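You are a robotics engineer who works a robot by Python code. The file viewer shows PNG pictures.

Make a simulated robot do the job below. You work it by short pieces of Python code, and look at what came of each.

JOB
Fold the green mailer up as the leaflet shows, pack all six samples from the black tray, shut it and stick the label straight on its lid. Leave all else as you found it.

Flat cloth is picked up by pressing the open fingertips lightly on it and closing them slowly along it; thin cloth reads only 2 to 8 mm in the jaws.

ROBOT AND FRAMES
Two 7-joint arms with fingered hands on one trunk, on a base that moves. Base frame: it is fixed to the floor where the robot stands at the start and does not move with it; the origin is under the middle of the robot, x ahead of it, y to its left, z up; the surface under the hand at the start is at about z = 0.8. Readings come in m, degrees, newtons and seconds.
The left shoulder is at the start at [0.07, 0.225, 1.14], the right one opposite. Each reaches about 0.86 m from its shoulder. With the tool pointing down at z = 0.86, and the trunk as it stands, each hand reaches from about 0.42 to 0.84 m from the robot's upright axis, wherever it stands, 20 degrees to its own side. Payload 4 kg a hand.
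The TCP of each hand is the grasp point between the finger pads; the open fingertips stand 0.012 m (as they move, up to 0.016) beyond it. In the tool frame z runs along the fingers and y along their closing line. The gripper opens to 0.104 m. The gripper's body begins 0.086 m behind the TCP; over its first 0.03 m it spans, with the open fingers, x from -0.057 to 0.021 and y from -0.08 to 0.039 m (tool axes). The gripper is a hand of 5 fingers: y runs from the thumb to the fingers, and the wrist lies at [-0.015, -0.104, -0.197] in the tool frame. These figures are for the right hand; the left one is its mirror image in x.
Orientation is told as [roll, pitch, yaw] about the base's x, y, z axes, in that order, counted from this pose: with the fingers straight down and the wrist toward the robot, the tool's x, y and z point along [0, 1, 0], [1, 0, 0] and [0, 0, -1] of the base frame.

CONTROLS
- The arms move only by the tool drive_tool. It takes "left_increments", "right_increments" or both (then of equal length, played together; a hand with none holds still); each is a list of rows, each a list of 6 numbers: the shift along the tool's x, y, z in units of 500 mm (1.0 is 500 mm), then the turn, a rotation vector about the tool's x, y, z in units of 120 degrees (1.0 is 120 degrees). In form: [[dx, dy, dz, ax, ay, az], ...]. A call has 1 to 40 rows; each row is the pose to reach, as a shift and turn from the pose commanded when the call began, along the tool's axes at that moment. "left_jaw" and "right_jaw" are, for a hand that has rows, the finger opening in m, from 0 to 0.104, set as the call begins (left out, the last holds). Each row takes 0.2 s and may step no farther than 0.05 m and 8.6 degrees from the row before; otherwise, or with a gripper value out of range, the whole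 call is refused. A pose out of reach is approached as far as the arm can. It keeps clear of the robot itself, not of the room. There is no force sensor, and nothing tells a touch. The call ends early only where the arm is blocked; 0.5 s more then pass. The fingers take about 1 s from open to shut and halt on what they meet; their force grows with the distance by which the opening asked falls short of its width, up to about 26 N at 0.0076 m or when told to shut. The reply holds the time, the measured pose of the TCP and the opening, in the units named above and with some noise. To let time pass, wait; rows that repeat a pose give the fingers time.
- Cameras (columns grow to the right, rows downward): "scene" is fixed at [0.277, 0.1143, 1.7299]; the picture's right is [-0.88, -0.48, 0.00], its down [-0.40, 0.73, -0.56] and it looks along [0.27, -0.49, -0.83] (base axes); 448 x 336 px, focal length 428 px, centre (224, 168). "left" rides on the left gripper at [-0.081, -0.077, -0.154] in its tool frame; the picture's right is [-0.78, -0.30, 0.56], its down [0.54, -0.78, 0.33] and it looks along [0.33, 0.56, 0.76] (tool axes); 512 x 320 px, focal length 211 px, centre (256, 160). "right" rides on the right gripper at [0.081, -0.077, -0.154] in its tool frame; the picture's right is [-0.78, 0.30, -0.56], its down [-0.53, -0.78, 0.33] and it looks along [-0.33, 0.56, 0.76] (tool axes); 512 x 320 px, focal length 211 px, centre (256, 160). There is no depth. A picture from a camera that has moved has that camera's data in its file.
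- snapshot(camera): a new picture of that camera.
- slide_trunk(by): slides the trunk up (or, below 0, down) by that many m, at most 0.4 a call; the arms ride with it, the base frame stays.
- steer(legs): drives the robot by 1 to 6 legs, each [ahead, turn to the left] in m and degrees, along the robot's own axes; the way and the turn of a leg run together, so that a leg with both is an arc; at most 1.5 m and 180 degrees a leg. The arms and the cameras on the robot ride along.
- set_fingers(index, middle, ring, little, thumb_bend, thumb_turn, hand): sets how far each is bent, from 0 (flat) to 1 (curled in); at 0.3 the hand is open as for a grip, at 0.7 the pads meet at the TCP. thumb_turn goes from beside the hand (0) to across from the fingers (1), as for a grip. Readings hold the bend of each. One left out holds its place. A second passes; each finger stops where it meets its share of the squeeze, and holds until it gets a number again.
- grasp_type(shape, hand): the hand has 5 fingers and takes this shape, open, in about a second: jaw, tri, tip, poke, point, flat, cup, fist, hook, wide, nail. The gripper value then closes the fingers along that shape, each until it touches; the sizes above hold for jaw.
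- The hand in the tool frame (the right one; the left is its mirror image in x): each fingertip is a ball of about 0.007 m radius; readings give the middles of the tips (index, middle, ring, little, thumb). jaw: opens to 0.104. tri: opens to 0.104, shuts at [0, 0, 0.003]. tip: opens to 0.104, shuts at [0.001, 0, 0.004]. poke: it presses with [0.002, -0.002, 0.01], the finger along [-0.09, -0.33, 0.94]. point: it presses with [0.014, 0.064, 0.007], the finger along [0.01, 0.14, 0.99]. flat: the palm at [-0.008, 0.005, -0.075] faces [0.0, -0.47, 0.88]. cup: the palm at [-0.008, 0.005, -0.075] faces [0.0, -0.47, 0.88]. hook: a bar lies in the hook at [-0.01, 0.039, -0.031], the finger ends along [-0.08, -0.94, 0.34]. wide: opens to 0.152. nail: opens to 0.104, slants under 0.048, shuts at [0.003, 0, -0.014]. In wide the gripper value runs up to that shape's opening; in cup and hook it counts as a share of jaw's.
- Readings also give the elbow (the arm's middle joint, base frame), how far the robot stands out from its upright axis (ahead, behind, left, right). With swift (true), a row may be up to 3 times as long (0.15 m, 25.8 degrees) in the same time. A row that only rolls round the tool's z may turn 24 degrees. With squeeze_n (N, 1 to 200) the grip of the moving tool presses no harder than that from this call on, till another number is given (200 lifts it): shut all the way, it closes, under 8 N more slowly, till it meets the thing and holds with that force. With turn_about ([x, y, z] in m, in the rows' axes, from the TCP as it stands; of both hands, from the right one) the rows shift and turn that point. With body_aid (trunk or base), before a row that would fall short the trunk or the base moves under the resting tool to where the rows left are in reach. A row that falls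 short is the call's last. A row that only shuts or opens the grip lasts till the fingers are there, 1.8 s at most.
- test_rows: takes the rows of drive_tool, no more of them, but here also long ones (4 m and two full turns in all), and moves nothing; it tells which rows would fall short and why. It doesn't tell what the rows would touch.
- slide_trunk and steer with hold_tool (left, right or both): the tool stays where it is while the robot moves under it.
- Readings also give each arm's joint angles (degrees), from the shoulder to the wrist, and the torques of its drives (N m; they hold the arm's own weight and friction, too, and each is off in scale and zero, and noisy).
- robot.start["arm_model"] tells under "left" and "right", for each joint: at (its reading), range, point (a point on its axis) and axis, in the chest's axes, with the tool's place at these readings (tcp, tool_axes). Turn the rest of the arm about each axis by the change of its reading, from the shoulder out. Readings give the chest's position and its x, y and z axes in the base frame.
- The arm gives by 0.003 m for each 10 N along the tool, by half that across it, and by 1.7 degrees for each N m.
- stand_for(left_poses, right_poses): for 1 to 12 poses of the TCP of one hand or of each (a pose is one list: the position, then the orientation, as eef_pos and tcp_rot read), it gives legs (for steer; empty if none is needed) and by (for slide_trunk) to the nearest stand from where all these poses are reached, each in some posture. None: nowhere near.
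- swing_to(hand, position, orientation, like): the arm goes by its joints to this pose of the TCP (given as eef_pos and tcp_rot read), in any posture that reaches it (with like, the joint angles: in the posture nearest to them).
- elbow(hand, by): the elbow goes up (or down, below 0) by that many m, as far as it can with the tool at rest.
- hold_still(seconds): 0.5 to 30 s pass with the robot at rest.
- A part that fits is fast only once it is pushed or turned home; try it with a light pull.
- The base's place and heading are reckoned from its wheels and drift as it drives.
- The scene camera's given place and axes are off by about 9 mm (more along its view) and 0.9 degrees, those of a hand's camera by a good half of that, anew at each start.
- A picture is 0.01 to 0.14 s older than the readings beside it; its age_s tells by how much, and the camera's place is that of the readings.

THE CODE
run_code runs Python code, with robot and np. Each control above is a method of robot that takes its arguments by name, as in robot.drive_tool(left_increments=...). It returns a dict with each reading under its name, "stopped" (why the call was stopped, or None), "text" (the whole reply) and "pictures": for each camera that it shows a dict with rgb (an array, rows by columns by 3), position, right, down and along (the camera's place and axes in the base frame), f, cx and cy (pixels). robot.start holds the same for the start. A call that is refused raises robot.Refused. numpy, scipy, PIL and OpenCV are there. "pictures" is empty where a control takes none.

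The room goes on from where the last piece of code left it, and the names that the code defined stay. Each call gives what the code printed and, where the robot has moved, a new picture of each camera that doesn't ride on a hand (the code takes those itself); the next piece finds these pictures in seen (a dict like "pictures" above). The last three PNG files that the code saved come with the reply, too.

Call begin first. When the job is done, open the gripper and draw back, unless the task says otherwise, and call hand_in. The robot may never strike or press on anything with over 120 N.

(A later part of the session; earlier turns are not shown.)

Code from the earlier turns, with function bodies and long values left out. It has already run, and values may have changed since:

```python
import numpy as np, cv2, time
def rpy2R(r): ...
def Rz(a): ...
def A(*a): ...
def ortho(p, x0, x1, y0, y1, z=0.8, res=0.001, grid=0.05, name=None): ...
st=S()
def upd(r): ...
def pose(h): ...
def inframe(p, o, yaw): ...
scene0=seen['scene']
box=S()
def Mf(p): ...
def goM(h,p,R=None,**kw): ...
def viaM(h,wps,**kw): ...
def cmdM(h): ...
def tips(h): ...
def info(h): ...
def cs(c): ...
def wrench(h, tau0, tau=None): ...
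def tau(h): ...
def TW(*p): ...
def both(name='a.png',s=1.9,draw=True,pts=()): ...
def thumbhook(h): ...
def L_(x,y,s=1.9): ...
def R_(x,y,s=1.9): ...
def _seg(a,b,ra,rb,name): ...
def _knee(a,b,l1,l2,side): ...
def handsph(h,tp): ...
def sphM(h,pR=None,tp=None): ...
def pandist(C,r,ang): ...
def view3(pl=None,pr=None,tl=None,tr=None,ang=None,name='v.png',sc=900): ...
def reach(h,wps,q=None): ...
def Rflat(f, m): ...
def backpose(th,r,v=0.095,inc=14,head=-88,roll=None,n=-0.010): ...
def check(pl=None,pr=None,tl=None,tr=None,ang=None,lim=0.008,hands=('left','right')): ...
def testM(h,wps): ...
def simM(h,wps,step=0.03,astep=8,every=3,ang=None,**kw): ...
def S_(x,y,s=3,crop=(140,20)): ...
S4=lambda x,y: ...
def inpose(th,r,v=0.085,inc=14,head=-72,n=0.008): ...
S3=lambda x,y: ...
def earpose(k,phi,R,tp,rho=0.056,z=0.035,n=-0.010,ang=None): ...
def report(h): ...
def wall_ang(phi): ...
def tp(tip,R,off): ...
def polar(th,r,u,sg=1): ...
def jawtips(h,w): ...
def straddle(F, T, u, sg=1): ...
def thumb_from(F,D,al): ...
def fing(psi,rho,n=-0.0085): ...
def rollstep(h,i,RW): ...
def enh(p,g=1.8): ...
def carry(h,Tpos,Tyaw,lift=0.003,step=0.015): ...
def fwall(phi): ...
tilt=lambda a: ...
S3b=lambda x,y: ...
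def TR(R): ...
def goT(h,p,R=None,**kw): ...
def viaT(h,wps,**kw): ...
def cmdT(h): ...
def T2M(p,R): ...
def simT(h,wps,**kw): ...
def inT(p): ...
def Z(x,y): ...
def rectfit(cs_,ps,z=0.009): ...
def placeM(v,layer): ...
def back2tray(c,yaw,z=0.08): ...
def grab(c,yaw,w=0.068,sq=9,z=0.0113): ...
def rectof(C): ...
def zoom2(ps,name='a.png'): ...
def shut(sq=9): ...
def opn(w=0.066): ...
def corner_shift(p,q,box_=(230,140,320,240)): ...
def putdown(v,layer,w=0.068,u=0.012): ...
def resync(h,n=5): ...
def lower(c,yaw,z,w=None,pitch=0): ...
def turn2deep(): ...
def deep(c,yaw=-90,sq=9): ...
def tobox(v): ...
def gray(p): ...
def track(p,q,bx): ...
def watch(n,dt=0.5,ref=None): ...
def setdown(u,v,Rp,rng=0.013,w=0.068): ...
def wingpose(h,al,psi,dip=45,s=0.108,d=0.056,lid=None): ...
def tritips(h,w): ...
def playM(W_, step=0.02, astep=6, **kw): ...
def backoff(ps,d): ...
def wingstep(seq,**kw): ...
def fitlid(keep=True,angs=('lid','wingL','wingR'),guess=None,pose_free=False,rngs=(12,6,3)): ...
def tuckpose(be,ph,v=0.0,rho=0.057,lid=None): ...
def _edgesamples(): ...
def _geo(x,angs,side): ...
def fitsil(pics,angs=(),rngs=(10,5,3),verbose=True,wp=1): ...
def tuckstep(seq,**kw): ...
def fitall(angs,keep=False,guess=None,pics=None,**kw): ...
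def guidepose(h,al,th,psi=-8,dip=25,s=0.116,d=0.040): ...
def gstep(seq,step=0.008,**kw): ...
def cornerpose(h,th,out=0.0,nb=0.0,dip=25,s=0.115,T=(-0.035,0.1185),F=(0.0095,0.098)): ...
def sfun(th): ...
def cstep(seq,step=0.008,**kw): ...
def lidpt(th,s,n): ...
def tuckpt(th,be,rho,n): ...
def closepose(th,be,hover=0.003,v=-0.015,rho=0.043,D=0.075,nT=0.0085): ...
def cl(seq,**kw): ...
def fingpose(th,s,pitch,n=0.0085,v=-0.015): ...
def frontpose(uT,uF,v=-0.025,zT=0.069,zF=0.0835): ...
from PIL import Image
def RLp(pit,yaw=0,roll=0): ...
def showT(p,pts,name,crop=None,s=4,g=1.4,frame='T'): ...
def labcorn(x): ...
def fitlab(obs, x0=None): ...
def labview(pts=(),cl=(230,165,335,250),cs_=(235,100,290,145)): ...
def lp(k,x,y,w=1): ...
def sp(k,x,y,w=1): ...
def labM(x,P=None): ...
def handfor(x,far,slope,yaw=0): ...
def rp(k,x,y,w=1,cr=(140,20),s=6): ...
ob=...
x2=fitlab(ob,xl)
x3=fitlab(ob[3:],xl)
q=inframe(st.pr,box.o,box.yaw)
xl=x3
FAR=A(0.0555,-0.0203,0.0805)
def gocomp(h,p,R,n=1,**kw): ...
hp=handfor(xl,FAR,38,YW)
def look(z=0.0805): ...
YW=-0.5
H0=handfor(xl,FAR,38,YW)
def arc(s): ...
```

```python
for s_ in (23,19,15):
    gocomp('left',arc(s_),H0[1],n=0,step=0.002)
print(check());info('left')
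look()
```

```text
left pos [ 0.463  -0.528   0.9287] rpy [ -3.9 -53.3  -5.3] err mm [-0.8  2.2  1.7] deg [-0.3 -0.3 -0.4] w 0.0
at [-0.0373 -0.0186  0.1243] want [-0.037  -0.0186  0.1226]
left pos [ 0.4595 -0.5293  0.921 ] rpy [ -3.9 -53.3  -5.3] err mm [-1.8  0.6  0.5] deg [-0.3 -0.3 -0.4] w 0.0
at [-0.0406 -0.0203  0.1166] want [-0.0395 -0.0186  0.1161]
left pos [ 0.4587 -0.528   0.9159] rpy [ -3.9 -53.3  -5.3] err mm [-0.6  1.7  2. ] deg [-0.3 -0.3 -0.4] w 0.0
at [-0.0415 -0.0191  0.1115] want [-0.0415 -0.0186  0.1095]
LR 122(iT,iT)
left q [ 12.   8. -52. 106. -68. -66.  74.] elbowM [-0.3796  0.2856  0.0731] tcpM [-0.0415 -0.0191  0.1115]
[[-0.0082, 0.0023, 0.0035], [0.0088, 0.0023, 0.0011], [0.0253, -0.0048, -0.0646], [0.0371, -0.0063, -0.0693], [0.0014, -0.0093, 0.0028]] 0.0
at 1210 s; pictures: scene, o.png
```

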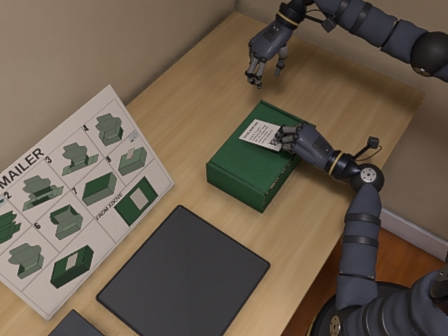

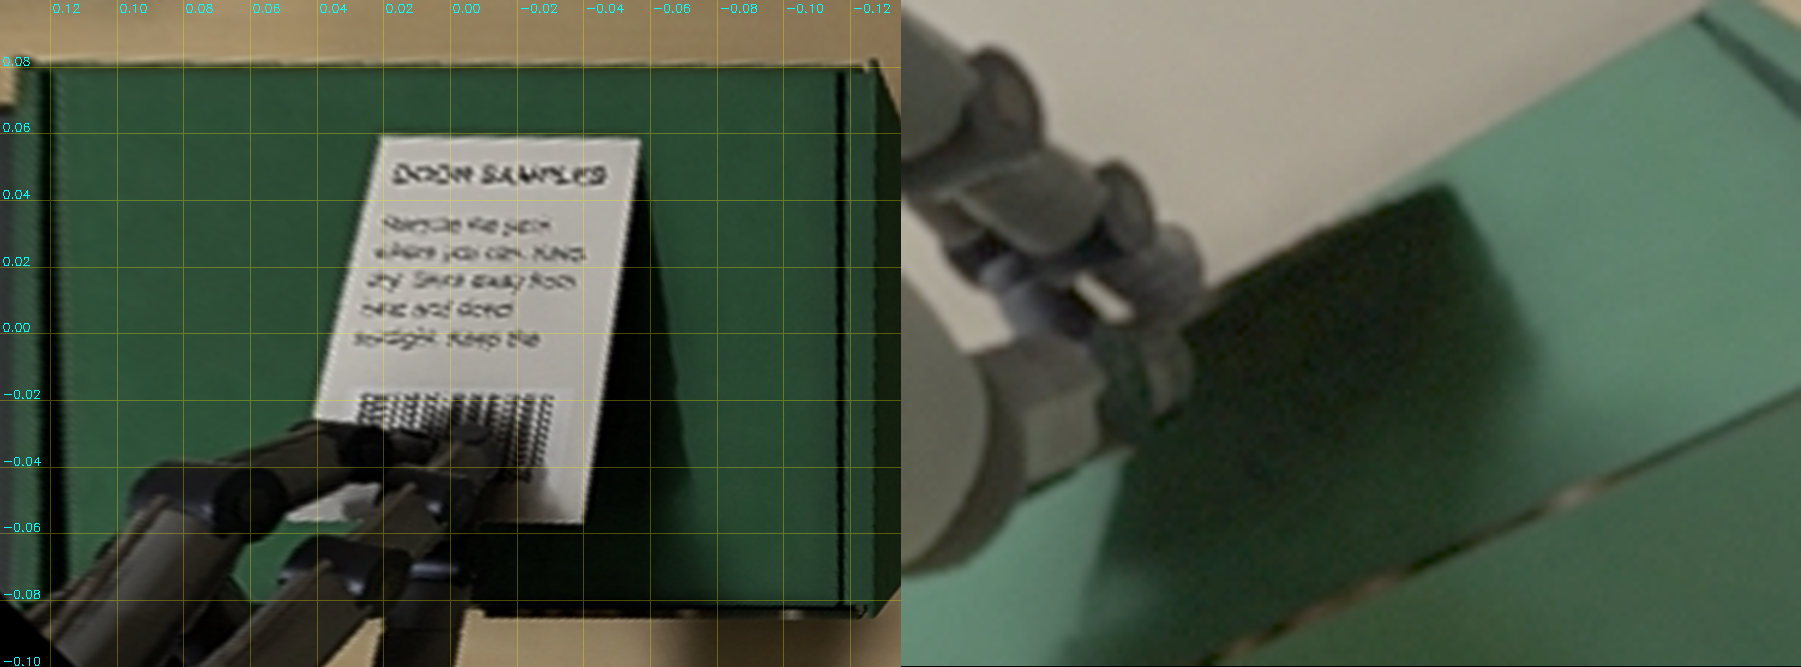

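```python
gocomp('left',arc(11.5),H0[1],n=0,step=0.002)
upd(robot.grasp_type(shape='poke',hand='right'))
print(st.r['right_fingertips'])
RPk=rpy2R([0,-5,70])
tipk=np.array(st.r['right_fingertips'][0])
def pokepose(u,v,z,R=None):
    R=RPk if R is None else R
    return A(u,v,z+0.007)-R@tipk,R
wv=[pokepose(0.055,-0.06,0.135),pokepose(0.049,-0.02,0.115)]
simM('right',wv+[pokepose(0.049,-0.02,0.082)],every=1)
viaM('right',wv,step=0.015,astep=4)
info('right');print(np.round(Mf(tips('right')),4))
both('a.png',draw=False)
```

```text
left pos [ 0.4575 -0.5292  0.9091] rpy [ -3.8 -53.5  -5.3] err mm [-0.4  0.3  1.1] deg [-0.2 -0.5 -0.3] w 0.0
at [-0.0426 -0.0204  0.1047] want [-0.0429 -0.0186  0.1036]
[[0.0016, 0.003, 0.0044], [-0.0085, -0.0033, -0.0416], [-0.0249, -0.0071, -0.0489], [-0.038, -0.009, -0.0557], [0.0103, 0.0011, -0.0392]]
0 [ 68.   6. -36.  45.  70. -85. -58.]  [-0.23 -0.13  0.29] LR 122(iT,iT)
1 [ 66.   5. -36.  49.  70. -83. -56.]  [-0.24 -0.13  0.27] LR 105(iT,iT)
2 [ 64.   4. -36.  52.  70. -82. -54.]  [-0.24 -0.12  0.26] LR 91(iT,iT)
3 [ 62.   3. -37.  53.  69. -80. -52.]  [-0.24 -0.12  0.25] LR 81(iT,iT)
4 [ 61.   1. -38.  54.  68. -78. -51.]  [-0.24 -0.11  0.25] LR 70(m2,t1)
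5 [ 60.   1. -39.  53.  67. -77. -52.]  [-0.25 -0.1   0.24] LR 63(iT,t1)
6 [ 59.   1. -39.  51.  67. -76. -54.]  [-0.25 -0.1   0.24] LR 57(i1,cam) | r-lid:iT-1,i2+4
right pos [ 0.5483 -0.5438  0.9311] rpy [ 0.  -5.1 64.1] err mm [-0.3 -1.9  0.6] deg [ 0.1 -0.  -0.1] w 0.0
right q [ 61.   2. -38.  54.  67. -79. -51.] elbowM [-0.2706 -0.2251  0.2458] tcpM [ 0.0492 -0.0257  0.1267]
[[ 0.0465 -0.0236  0.1233]
 [ 0.0552 -0.0366  0.1728]
 [ 0.069  -0.0453  0.1811]
 [ 0.0793 -0.0506  0.1869]
 [ 0.0414 -0.0301  0.167 ]]
at 1215 s; pictures: scene, a.png
```

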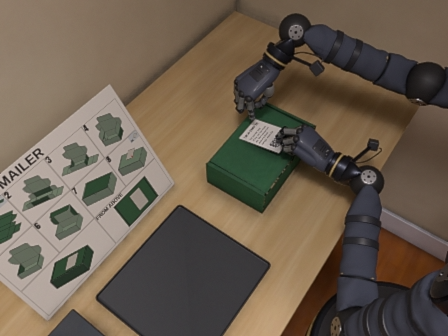

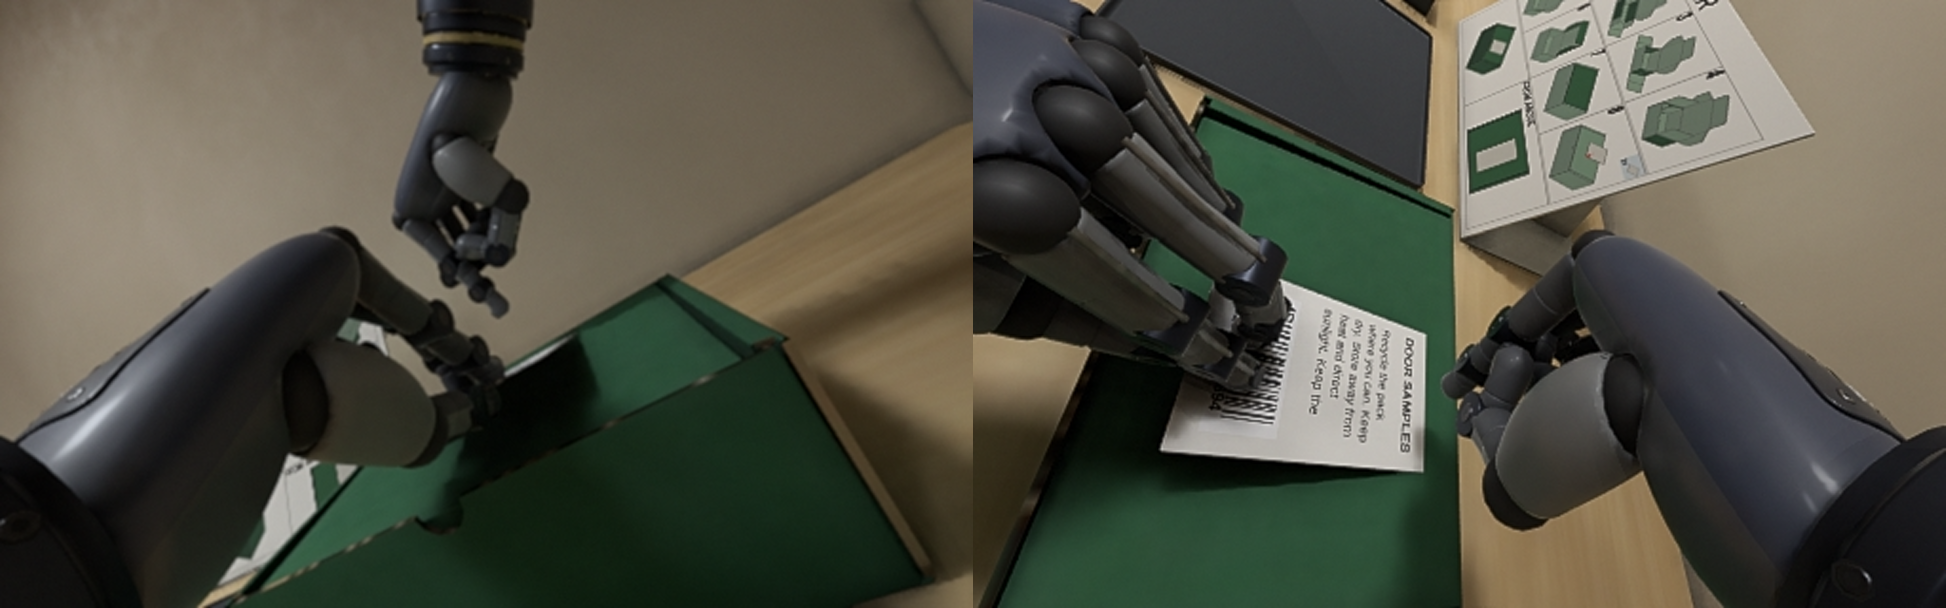

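```python
print(st.r['right_fingertips'][0]);tipk=np.array(st.r['right_fingertips'][0])
pk=pokepose(0.049,-0.019,0.092)
gocomp('right',pk[0],pk[1],n=1,step=0.008)
print(np.round(Mf(tips('right'))[0],4));print(check())
look()
```

```text
[0.0032, 0.0007, 0.0035]
right pos [ 0.5503 -0.5411  0.9072] rpy [ 0.  -5.1 64.1] err mm [-0.9 -1.7  0.4] deg [ 0.1 -0.  -0.1] w 0.0
at [ 0.051  -0.0214  0.1026] want [ 0.0517 -0.021   0.1024]
[ 0.0483 -0.0193  0.0992]
LR 62(i1,cam) | l-front:t1+7
[[-0.0082, 0.0023, 0.0035], [0.0094, 0.0031, 0.0035], [0.0253, -0.0048, -0.0646], [0.0371, -0.0063, -0.0693], [-0.0004, -0.0088, 0.0027]] 0.0
at 1216 s; pictures: scene, o.png
```

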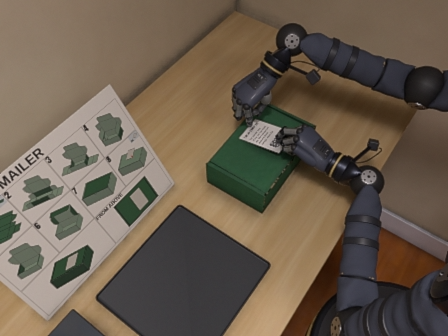

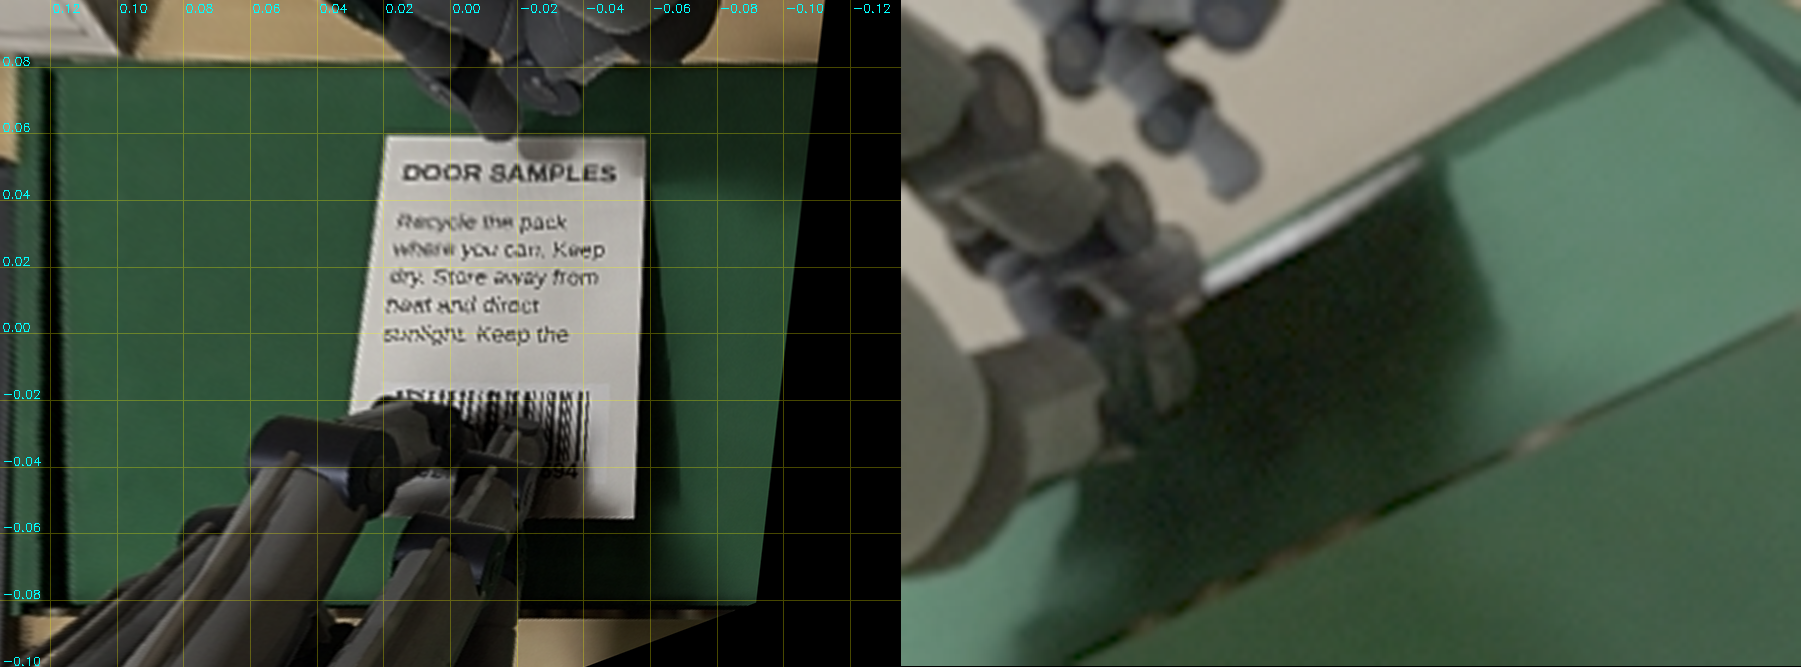

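```python
t0=tau('right')
for z in (0.087,0.084,0.082,0.0805,0.079,0.078,0.077,0.076):
    pk=pokepose(0.049,-0.019,z)
    goM('right',pk[0]-st.e_right,pk[1],step=0.003,quiet=True)
    f_=wrench('right',t0)
    print(z,np.round(Mf(tips('right'))[0]-A(0,0,0.007),4),np.round(f_,1),st.r['right_fingertips'][0])
    if abs(f_[2])>4: break
look()
```

```text
0.087 [ 0.0503 -0.0185  0.0875] [-0.2 -0.1 -0. ] [0.0032, 0.0007, 0.0035]
0.084 [ 0.0498 -0.02    0.0843] [ 0.4  0.3 -0.3] [0.0032, 0.0007, 0.0035]
0.082 [ 0.0497 -0.0191  0.081 ] [ 0.4 -0.2  1.2] [0.0032, 0.0007, 0.0035]
0.0805 [ 0.0507 -0.022   0.0815] [ 0.4 -0.1  1.2] [0.0019, -0.0009, 0.0028]
0.079 [ 0.0497 -0.0215  0.0818] [ 2.1 -0.5  3. ] [0.0028, -0.0024, 0.0026]
0.078 [ 0.0484 -0.0204  0.0815] [ 0.5 -0.9  6. ] [0.0025, -0.0009, 0.0033]
[[-0.0085, 0.002, 0.0033], [0.0082, 0.0027, 0.0031], [0.0253, -0.0048, -0.0646], [0.0371, -0.0063, -0.0693], [-0.0004, -0.0088, 0.0027]] 0.0
at 1220 s; pictures: scene, o.png
```

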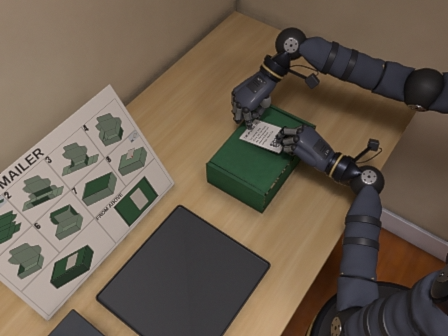

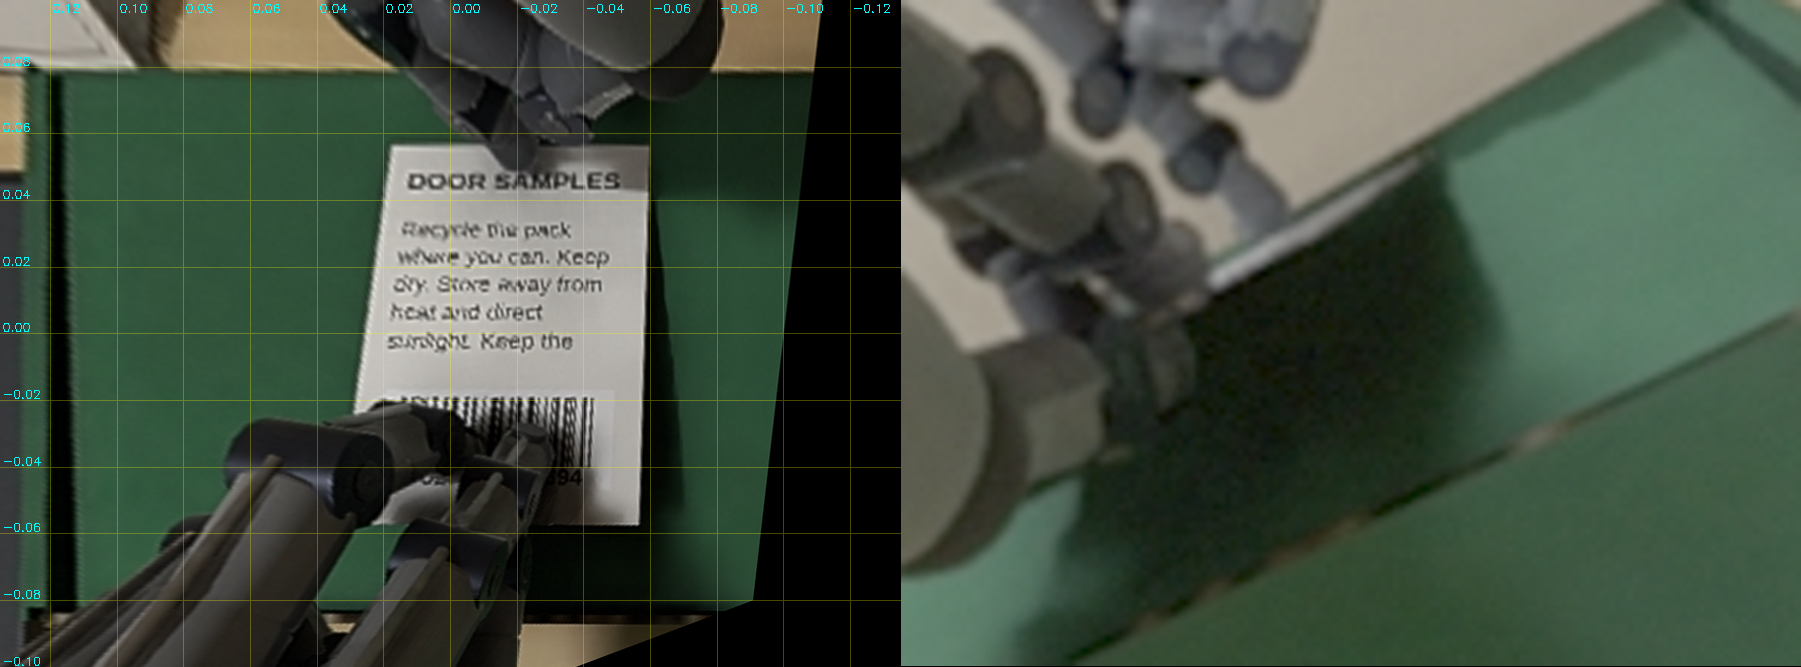

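```python
print(st.r['left_bend'])
upd(robot.set_fingers(index=0.58,middle=0.58,hand='left'))
print(st.r['left_bend'],np.round(Mf(tips('left')),4))
look()
```

```text
[0.7, 0.71, 1.0, 1.0, 0.7, 1.0]
[0.65, 0.69, 1.0, 1.0, 0.7, 1.0] [[-0.0338 -0.0296  0.1075]
 [-0.0347 -0.0122  0.1104]
 [-0.0964  0.0091  0.1381]
 [-0.1005  0.0199  0.1396]
 [-0.046  -0.0205  0.0944]]
[[-0.0094, 0.0078, 0.0061], [0.0078, 0.0097, 0.0026], [0.0253, -0.0048, -0.0646], [0.0358, -0.006, -0.0693], [-0.0003, -0.0099, 0.0036]] 0.0041
at 1221 s; pictures: scene, o.png
```

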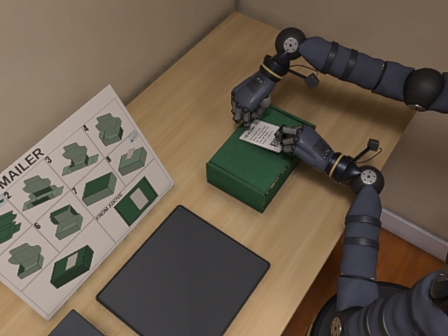

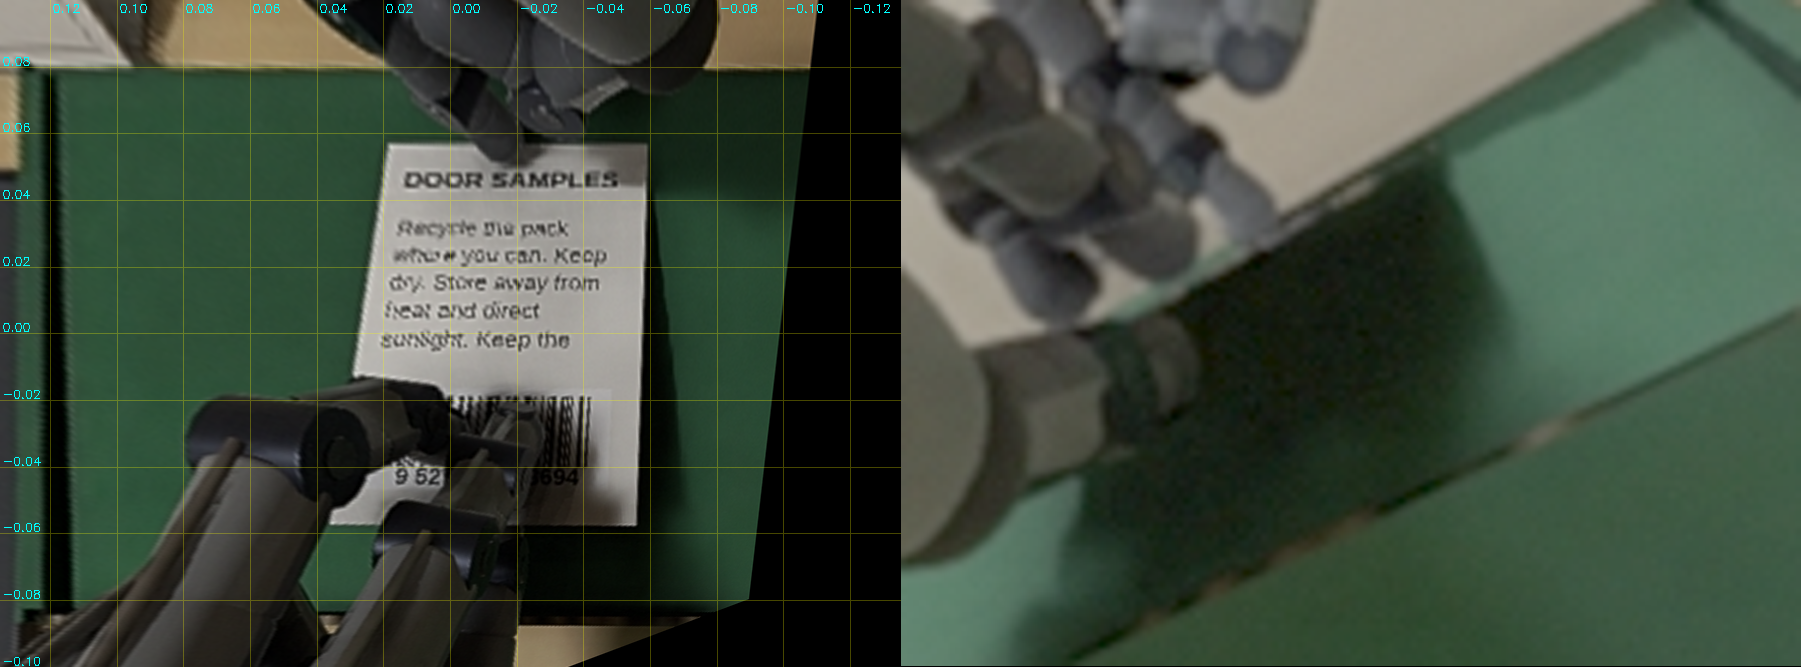

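```python
upd(robot.hold_still(seconds=0.8))
print(st.r['left_bend'],np.round(Mf(tips('left')),4))
c_,R_c=cmdM('left')
goM('left',c_+A(-0.010,0,-0.002),R_c,step=0.002)
print(check(),np.round(Mf(tips('left'))[4],4))
goM('left',c_+A(-0.026,0,-0.002),R_c,step=0.002)
print(check(),np.round(Mf(tips('left'))[4],4))
look()
```

```text
[0.63, 0.62, 1.0, 1.0, 0.71, 1.0] [[-0.0322 -0.0292  0.1114]
 [-0.0304 -0.0118  0.1159]
 [-0.0973  0.0089  0.1384]
 [-0.1014  0.0197  0.1399]
 [-0.0469 -0.0207  0.0947]]
left pos [ 0.4467 -0.5279  0.9075] rpy [ -3.9 -53.3  -5.2] err mm [-1.3  0.6  1.5] deg [-0.3 -0.3 -0.3] w 0.0158
LR 56(i1,cam) | l-front:t1+4,t2+5 | l-lid:tT+7 | r-lid:iT-1,i2+4 [-0.0565 -0.0208  0.093 ]
left pos [ 0.4321 -0.5264  0.9084] rpy [ -3.9 -53.3  -5.3] err mm [0.  0.5 2.4] deg [-0.3 -0.3 -0.4] w 0.0171
LR 63(i1,cam) | l-front:t2+3 | r-lid:iT-3,i2+2 [-0.0712 -0.0208  0.0939]
[[-0.0106, 0.022, 0.0054], [0.0082, 0.0234, 0.0042], [0.0253, -0.0048, -0.0646], [0.0358, -0.006, -0.0693], [-0.0003, -0.0099, 0.0036]] 0.0171
at 1226 s; pictures: scene, o.png
```

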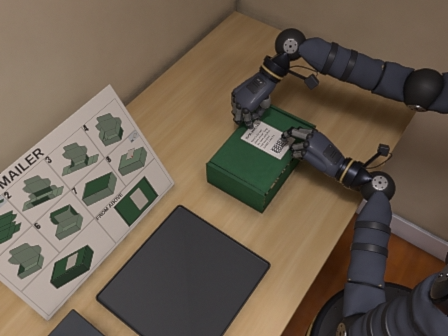

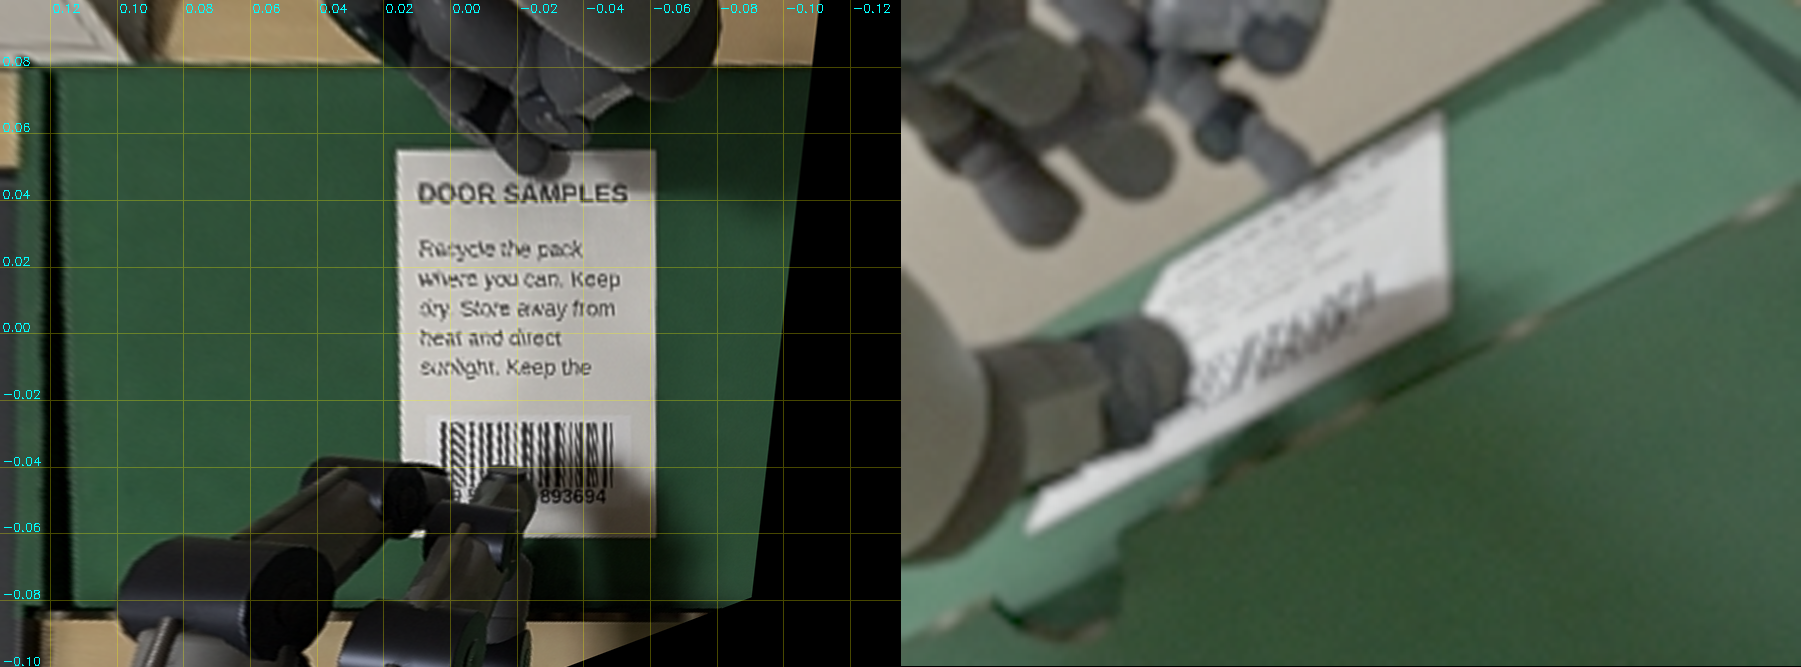

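```python
c_,R_c=cmdM('left')
viaM('left',[(c_+A(-0.01,0,0.015),R_c),(A(-0.10,0.06,0.16),RLp(-45)),(A(-0.10,0.16,0.17),RLp(-40))],step=0.015,astep=4)
def pressat(u,v,fmax=8,R=None,zs=0.083):
    c,Rc=cmdM('right')
    up_=pokepose(u,v,0.090,R);e=st.e_right
    viaM('right',[(A(c[0],c[1],max(c[2],up_[0][2])),Rc),(up_[0]-e,up_[1])],step=0.012,quiet=True)
    t0=tau('right');z=zs
    while z>0.066:
        pk=pokepose(u,v,z,R);goM('right',pk[0]-e,pk[1],step=0.004,quiet=True)
        f_=wrench('right',t0)
        if f_[2]>fmax: break
        z-=0.001 if f_[2]>fmax-3 else 0.002
    upd(robot.hold_still(seconds=0.6))
    print((u,v),'cmd z',round(z,4),'tip',np.round(Mf(tips('right'))[0]-A(0,0,0.007),4),'F',np.round(wrench('right',t0),1))
for u_ in (0.02,-0.003,-0.025,-0.048):
    pressat(u_,-0.021,7)
look()
```

```text
left pos [ 0.4189 -0.3487  0.9735] rpy [ -0.1 -40.8  -5.8] err mm [ 0.2 -4.8 -0.9] deg [-0.2 -0.8 -0. ] w 0.0226
(0.02, -0.021) cmd z 0.075 tip [ 0.0207 -0.0206  0.0808] F [ 1.  -0.3  7.5]
(-0.003, -0.021) cmd z 0.074 tip [-0.0015 -0.0217  0.0778] F [-0.9  1.   6.9]
(-0.025, -0.021) cmd z 0.075 tip [-0.0229 -0.0215  0.0787] F [ 0.3 -0.1  6.9]
(-0.048, -0.021) cmd z 0.073 tip [-0.0449 -0.0221  0.0789] F [ 0.3 -0.7  8.5]
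[[-0.0057, 0.0284, 0.0065], [0.0112, 0.0236, 0.004], [0.0253, -0.0048, -0.0646], [0.0358, -0.006, -0.0693], [-0.0003, -0.0099, 0.0036]] 0.0226
at 1250 s; pictures: scene, o.png
```

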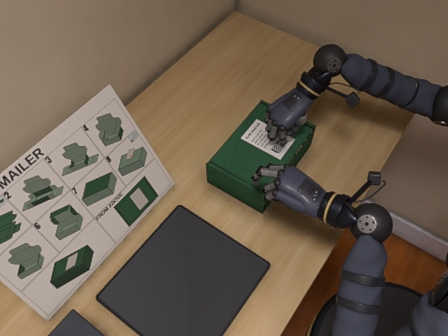

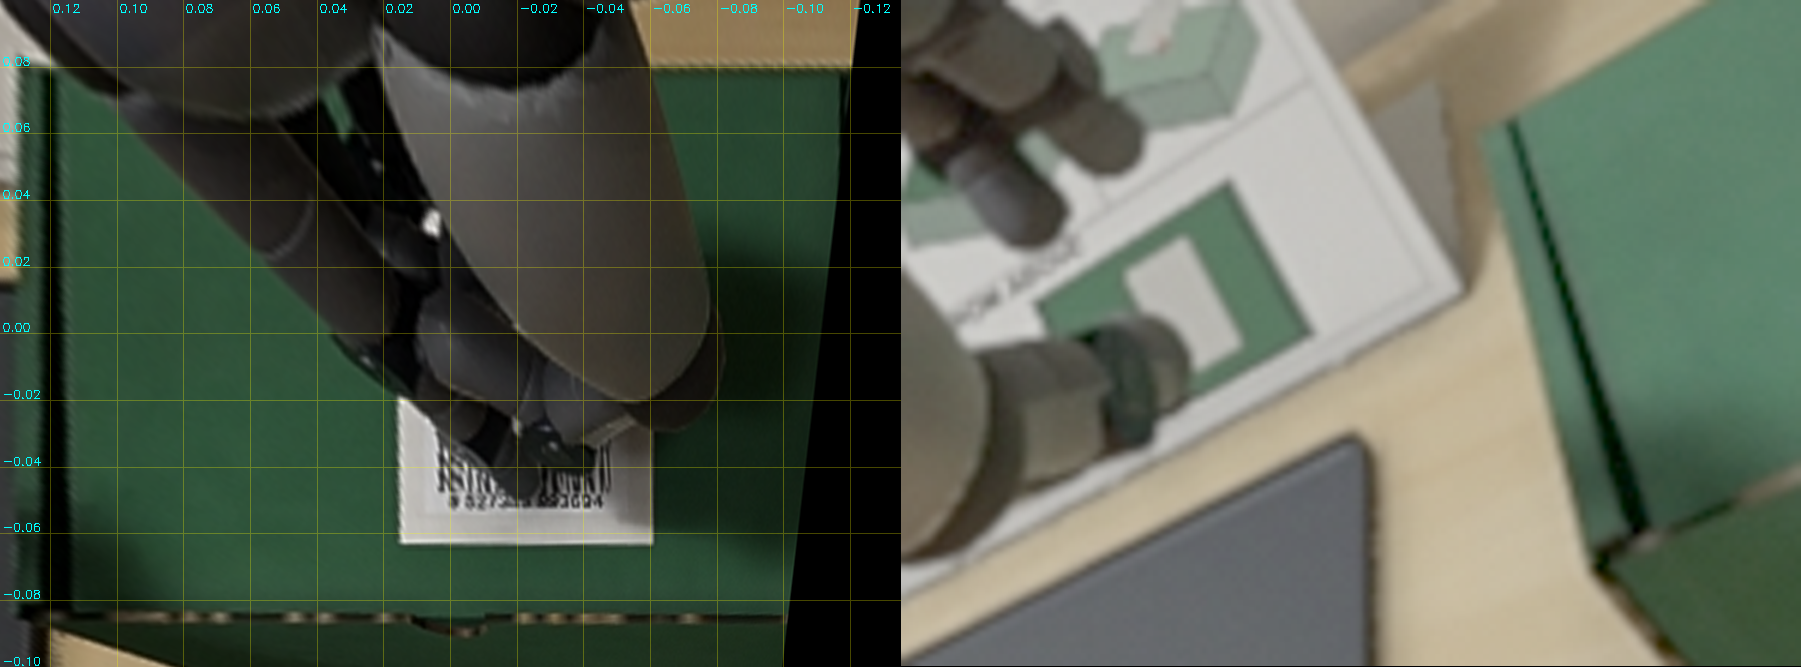

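```python
for u_,v_ in [(-0.051,0.005),(-0.019,0.005),(0.013,0.005),(0.044,0.005),(0.044,-0.050),(0.013,-0.050),(-0.019,-0.050),(-0.052,-0.050)]:
    pressat(u_,v_,7,zs=0.080)
c_,R_c=cmdM('right')
viaM('right',[(c_+A(0,0,0.03),R_c),(A(0.07,-0.11,0.15),rpy2R([0,-5,70]))],step=0.02)
look(0.0795)
```

```text
(-0.051, 0.005) cmd z 0.072 tip [-0.0492  0.0042  0.0793] F [0.8 1.4 8.8]
(-0.019, 0.005) cmd z 0.073 tip [-0.0157  0.0038  0.0781] F [ 1.4 -1.3  8.8]
(0.013, 0.005) cmd z 0.074 tip [0.0138 0.0043 0.0784] F [-0.4  1.   7.2]
(0.044, 0.005) cmd z 0.075 tip [0.0461 0.0052 0.0803] F [2.1 1.6 7.4]
(0.044, -0.05) cmd z 0.076 tip [ 0.045  -0.0525  0.081 ] F [-1.1 -2.6  6.9]
(0.013, -0.05) cmd z 0.075 tip [ 0.0142 -0.0505  0.0782] F [0.7 0.2 8.8]
(-0.019, -0.05) cmd z 0.074 tip [-0.0167 -0.051   0.0782] F [-2.7  0.3  9.5]
(-0.052, -0.05) cmd z 0.074 tip [-0.0505 -0.0501  0.0779] F [ 0.  -0.3  7.5]
right pos [ 0.5602 -0.6325  0.9544] rpy [ 0.2 -5.2 64.3] err mm [-0.2 -2.7  0. ] deg [0.3 0.1 0.2] w 0.0
[[-0.0057, 0.0284, 0.0065], [0.0112, 0.0236, 0.004], [0.0253, -0.0048, -0.0646], [0.0358, -0.006, -0.0693], [-0.0003, -0.0099, 0.0036]] 0.0226
at 1293 s; pictures: scene, o.png
```

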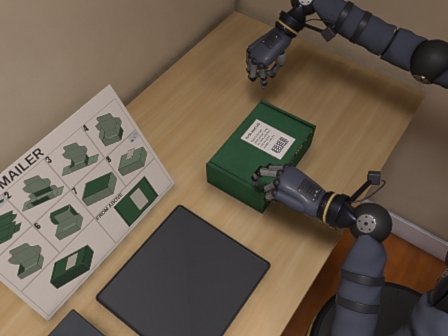

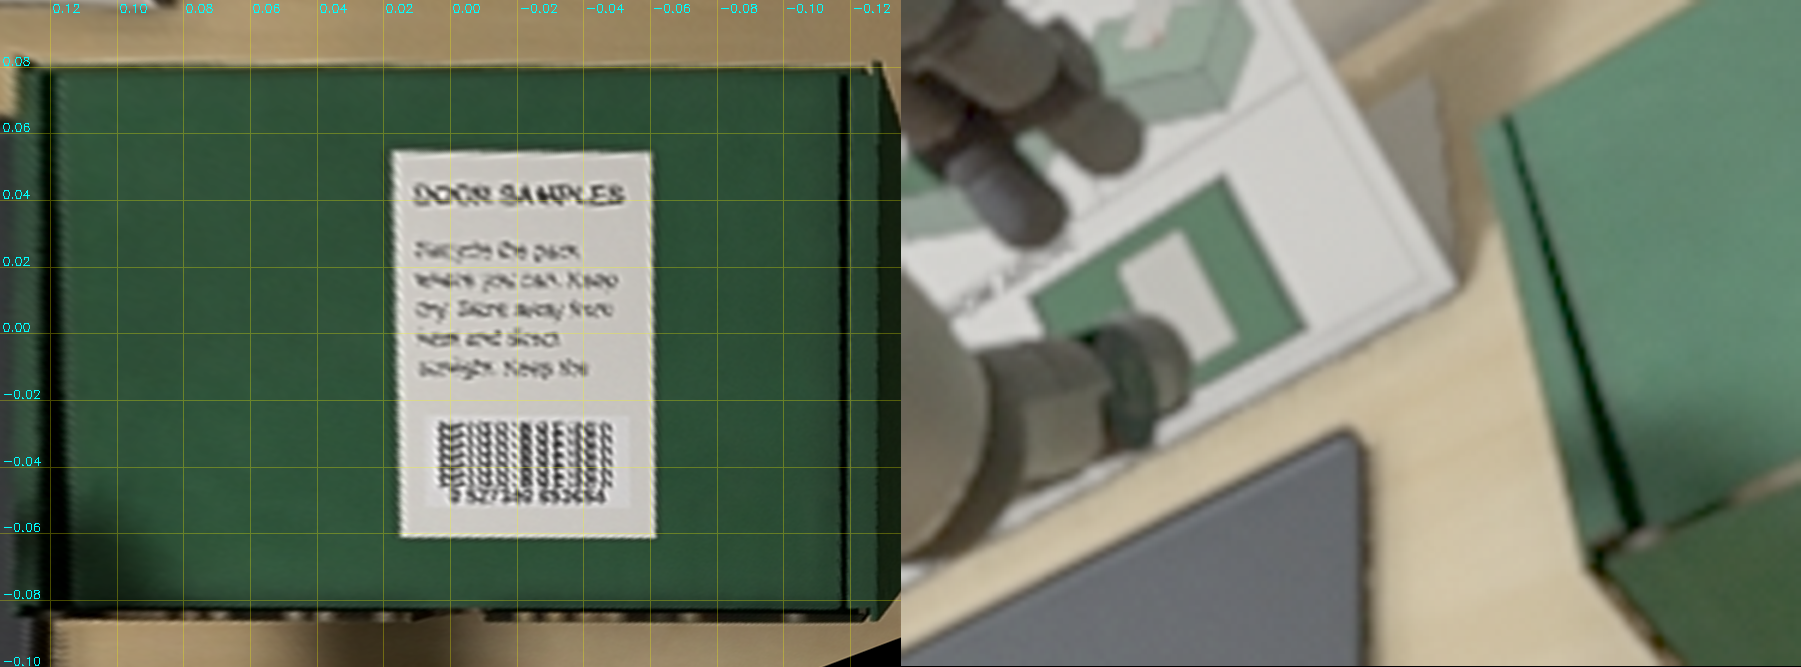

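```python
p=cs('left')
showT(p,[],'l.png',crop=(200,60,380,230),s=7,g=1.2)
pk=pokepose(0.040,-0.022,0.11);goM('right',pk[0]-st.e_right,pk[1],step=0.02,quiet=True)
pressat(0.040,-0.022,3.5,zs=0.082)
c_,R_c=cmdM('right')
goM('right',c_+A(-0.085,0,-0.0015),R_c,step=0.005)
print(np.round(Mf(tips('right'))[0],4))
c_,R_c=cmdM('right')
viaM('right',[(c_+A(0,0,0.03),R_c),(A(0.07,-0.11,0.15),rpy2R([0,-5,70]))],step=0.02)
look(0.0795)
```

```text
(0.04, -0.022) cmd z 0.078 tip [ 0.0396 -0.0255  0.0787] F [-1.3 -0.4  4.1]
right pos [ 0.459  -0.5328  0.892 ] rpy [-0.1 -5.2 64.1] err mm [ 0.9 -1.3  0.7] deg [ 0.1 -0.2 -0.1] w 0.0
[-0.0426 -0.0223  0.0848]
right pos [ 0.5601 -0.6326  0.953 ] rpy [ 0.1 -5.  64.3] err mm [-0.3 -2.8 -1.4] deg [0.  0.1 0.1] w 0.0
[[-0.0057, 0.0284, 0.0065], [0.0112, 0.0236, 0.004], [0.0253, -0.0048, -0.0646], [0.0358, -0.006, -0.0693], [-0.0003, -0.0099, 0.0036]] 0.0226
at 1305 s; pictures: scene, l.png, o.png
```

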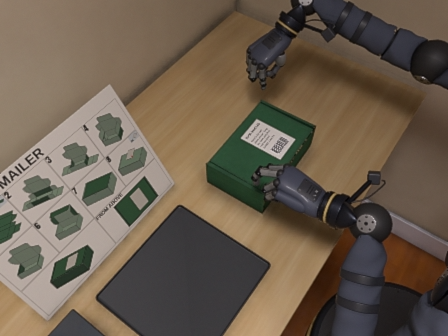

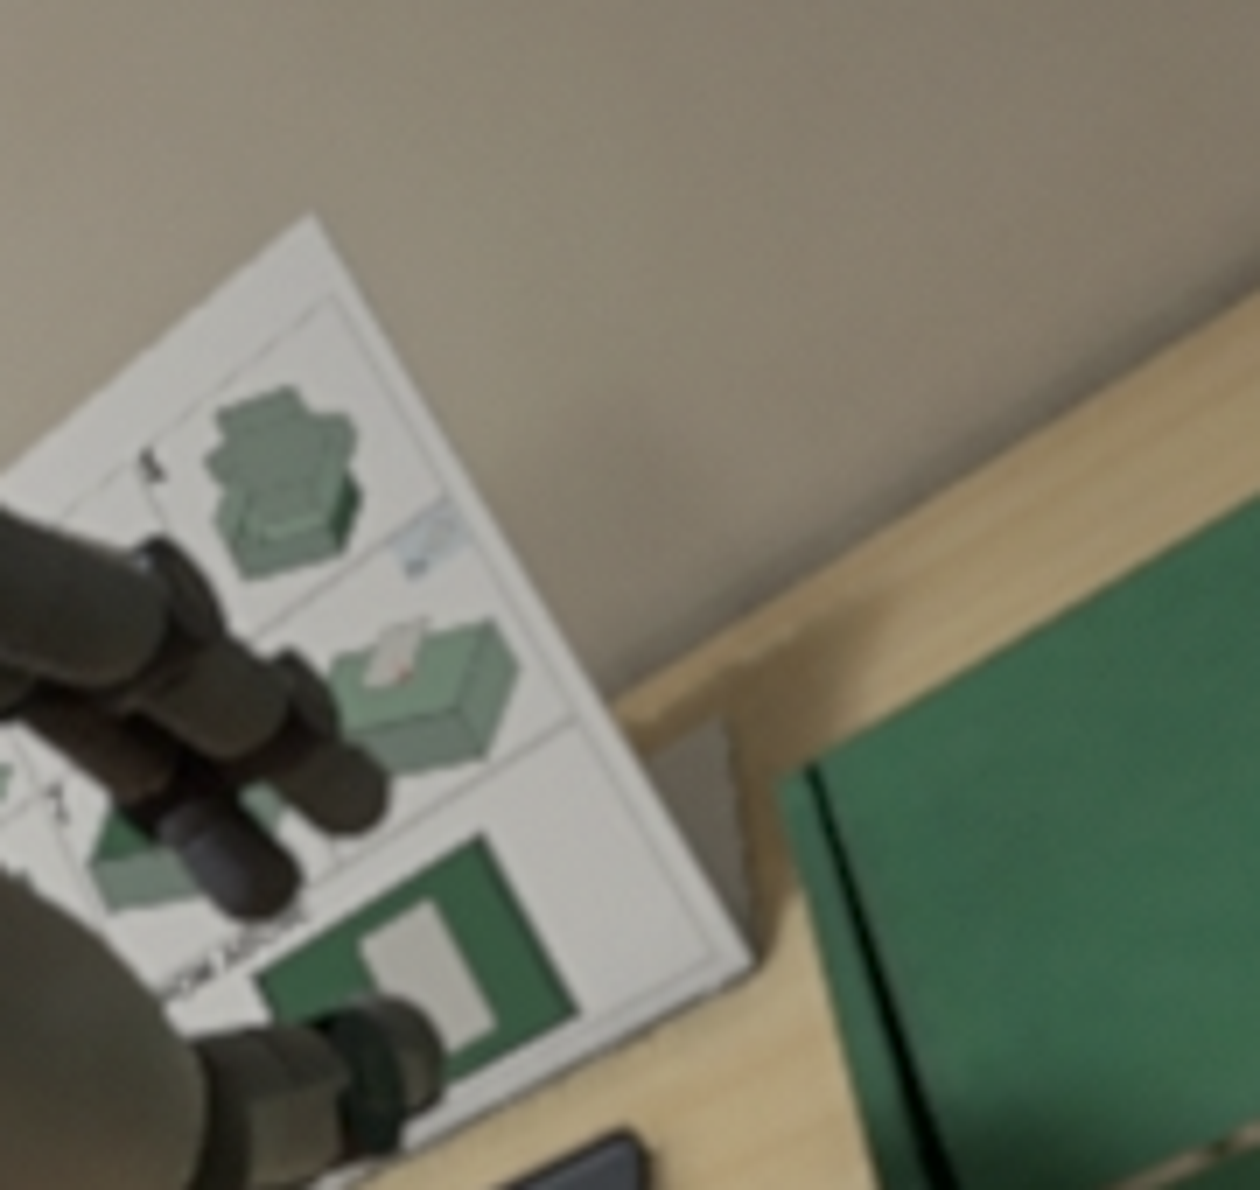

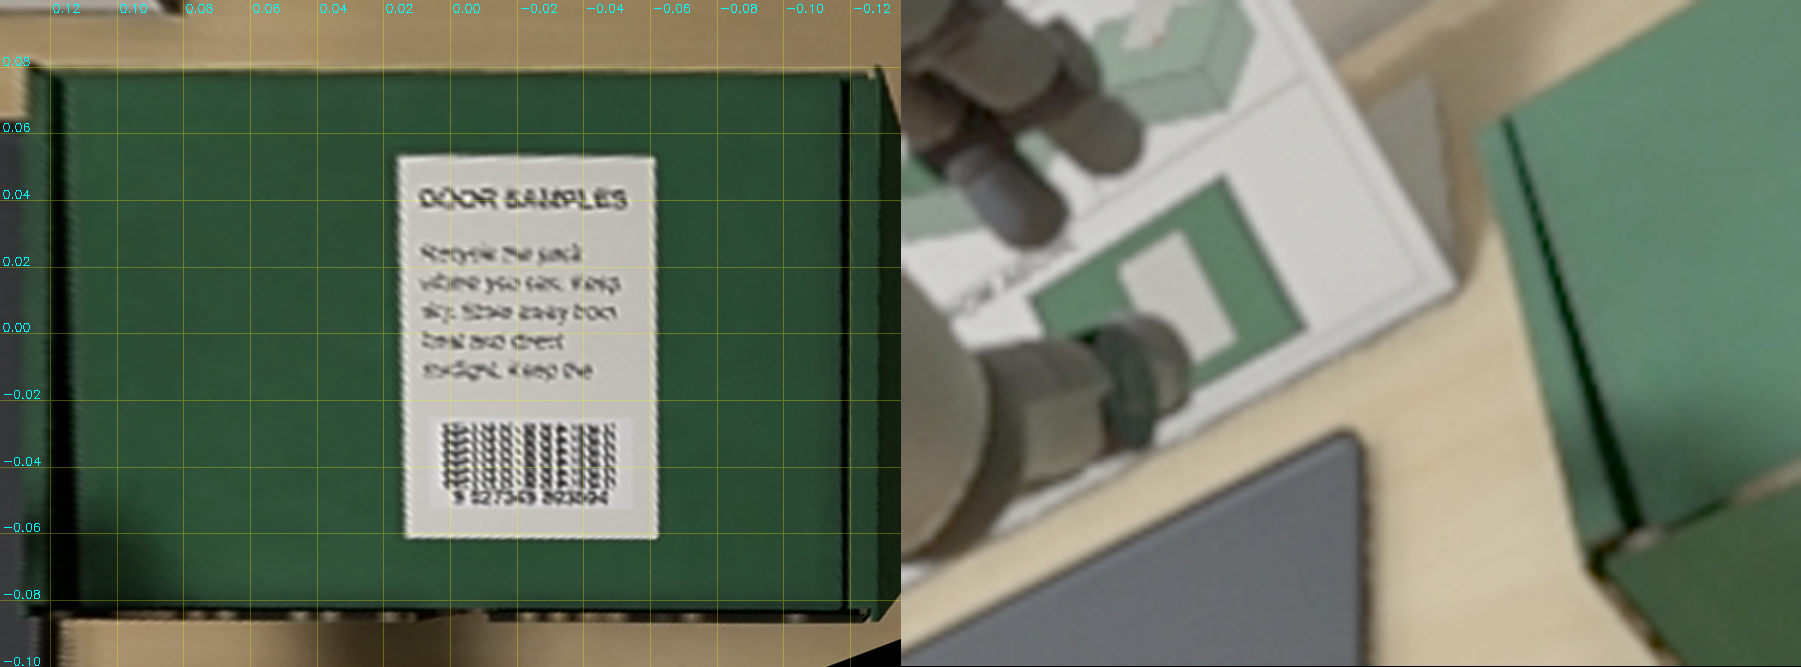

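```python
playM({'left':[(A(-0.14,0.24,0.21),RLp(-30,-15))],'right':[(A(-0.06,-0.19,0.20),rpy2R([5,-15,50]))]},step=0.025,astep=5,squeeze_n=200)
upd(robot.grasp_type(shape='jaw',hand='left'));upd(robot.grasp_type(shape='jaw',hand='right'))
info('left');info('right');print(st.r['left_gripper_width'],st.r['right_gripper_width'],check())
upd(robot.hold_still(seconds=3))
both('a.png',draw=False)
ps=cs('scene')
a=Image.fromarray(np.asarray(scene0['rgb']).astype(np.uint8)).resize((896,672),Image.BICUBIC)
b=Image.fromarray(ps['rgb']).resize((896,672),Image.BICUBIC)
im=Image.new('RGB',(1792,672));im.paste(a,(0,0));im.paste(b,(896,0));im.save('s.png')
showT(st.pr,[],'r.png',crop=(100,30,360,260),s=5,g=1.8)
```

```text
left pos [ 0.4177 -0.3501  0.9735] rpy [ -0.4 -40.4  -5.5] err mm [ 30.6 -89.8 -40.9] deg [ -2.7 -10.1  15.1] w 0.0187
right pos [ 0.5417 -0.6413  0.9603] rpy [ 0.7 -6.5 61.7] err mm [118.7  54.9 -44.1] deg [-9.4  1.8 16.7] w 0.0
left q [ -0.  28. -36. 144. -40. -79.  52.] elbowM [-0.4219  0.4146  0.0945] tcpM [-0.1004  0.1543  0.169 ]
right q [ 63.  11. -34.  54.  74. -84. -55.] elbowM [-0.2792 -0.2773  0.2606] tcpM [ 0.0525 -0.1235  0.1558]
0.0989 0.0949 LR 356(iT,iT)
at 1311 s; pictures: scene, a.png, s.png, r.png
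```

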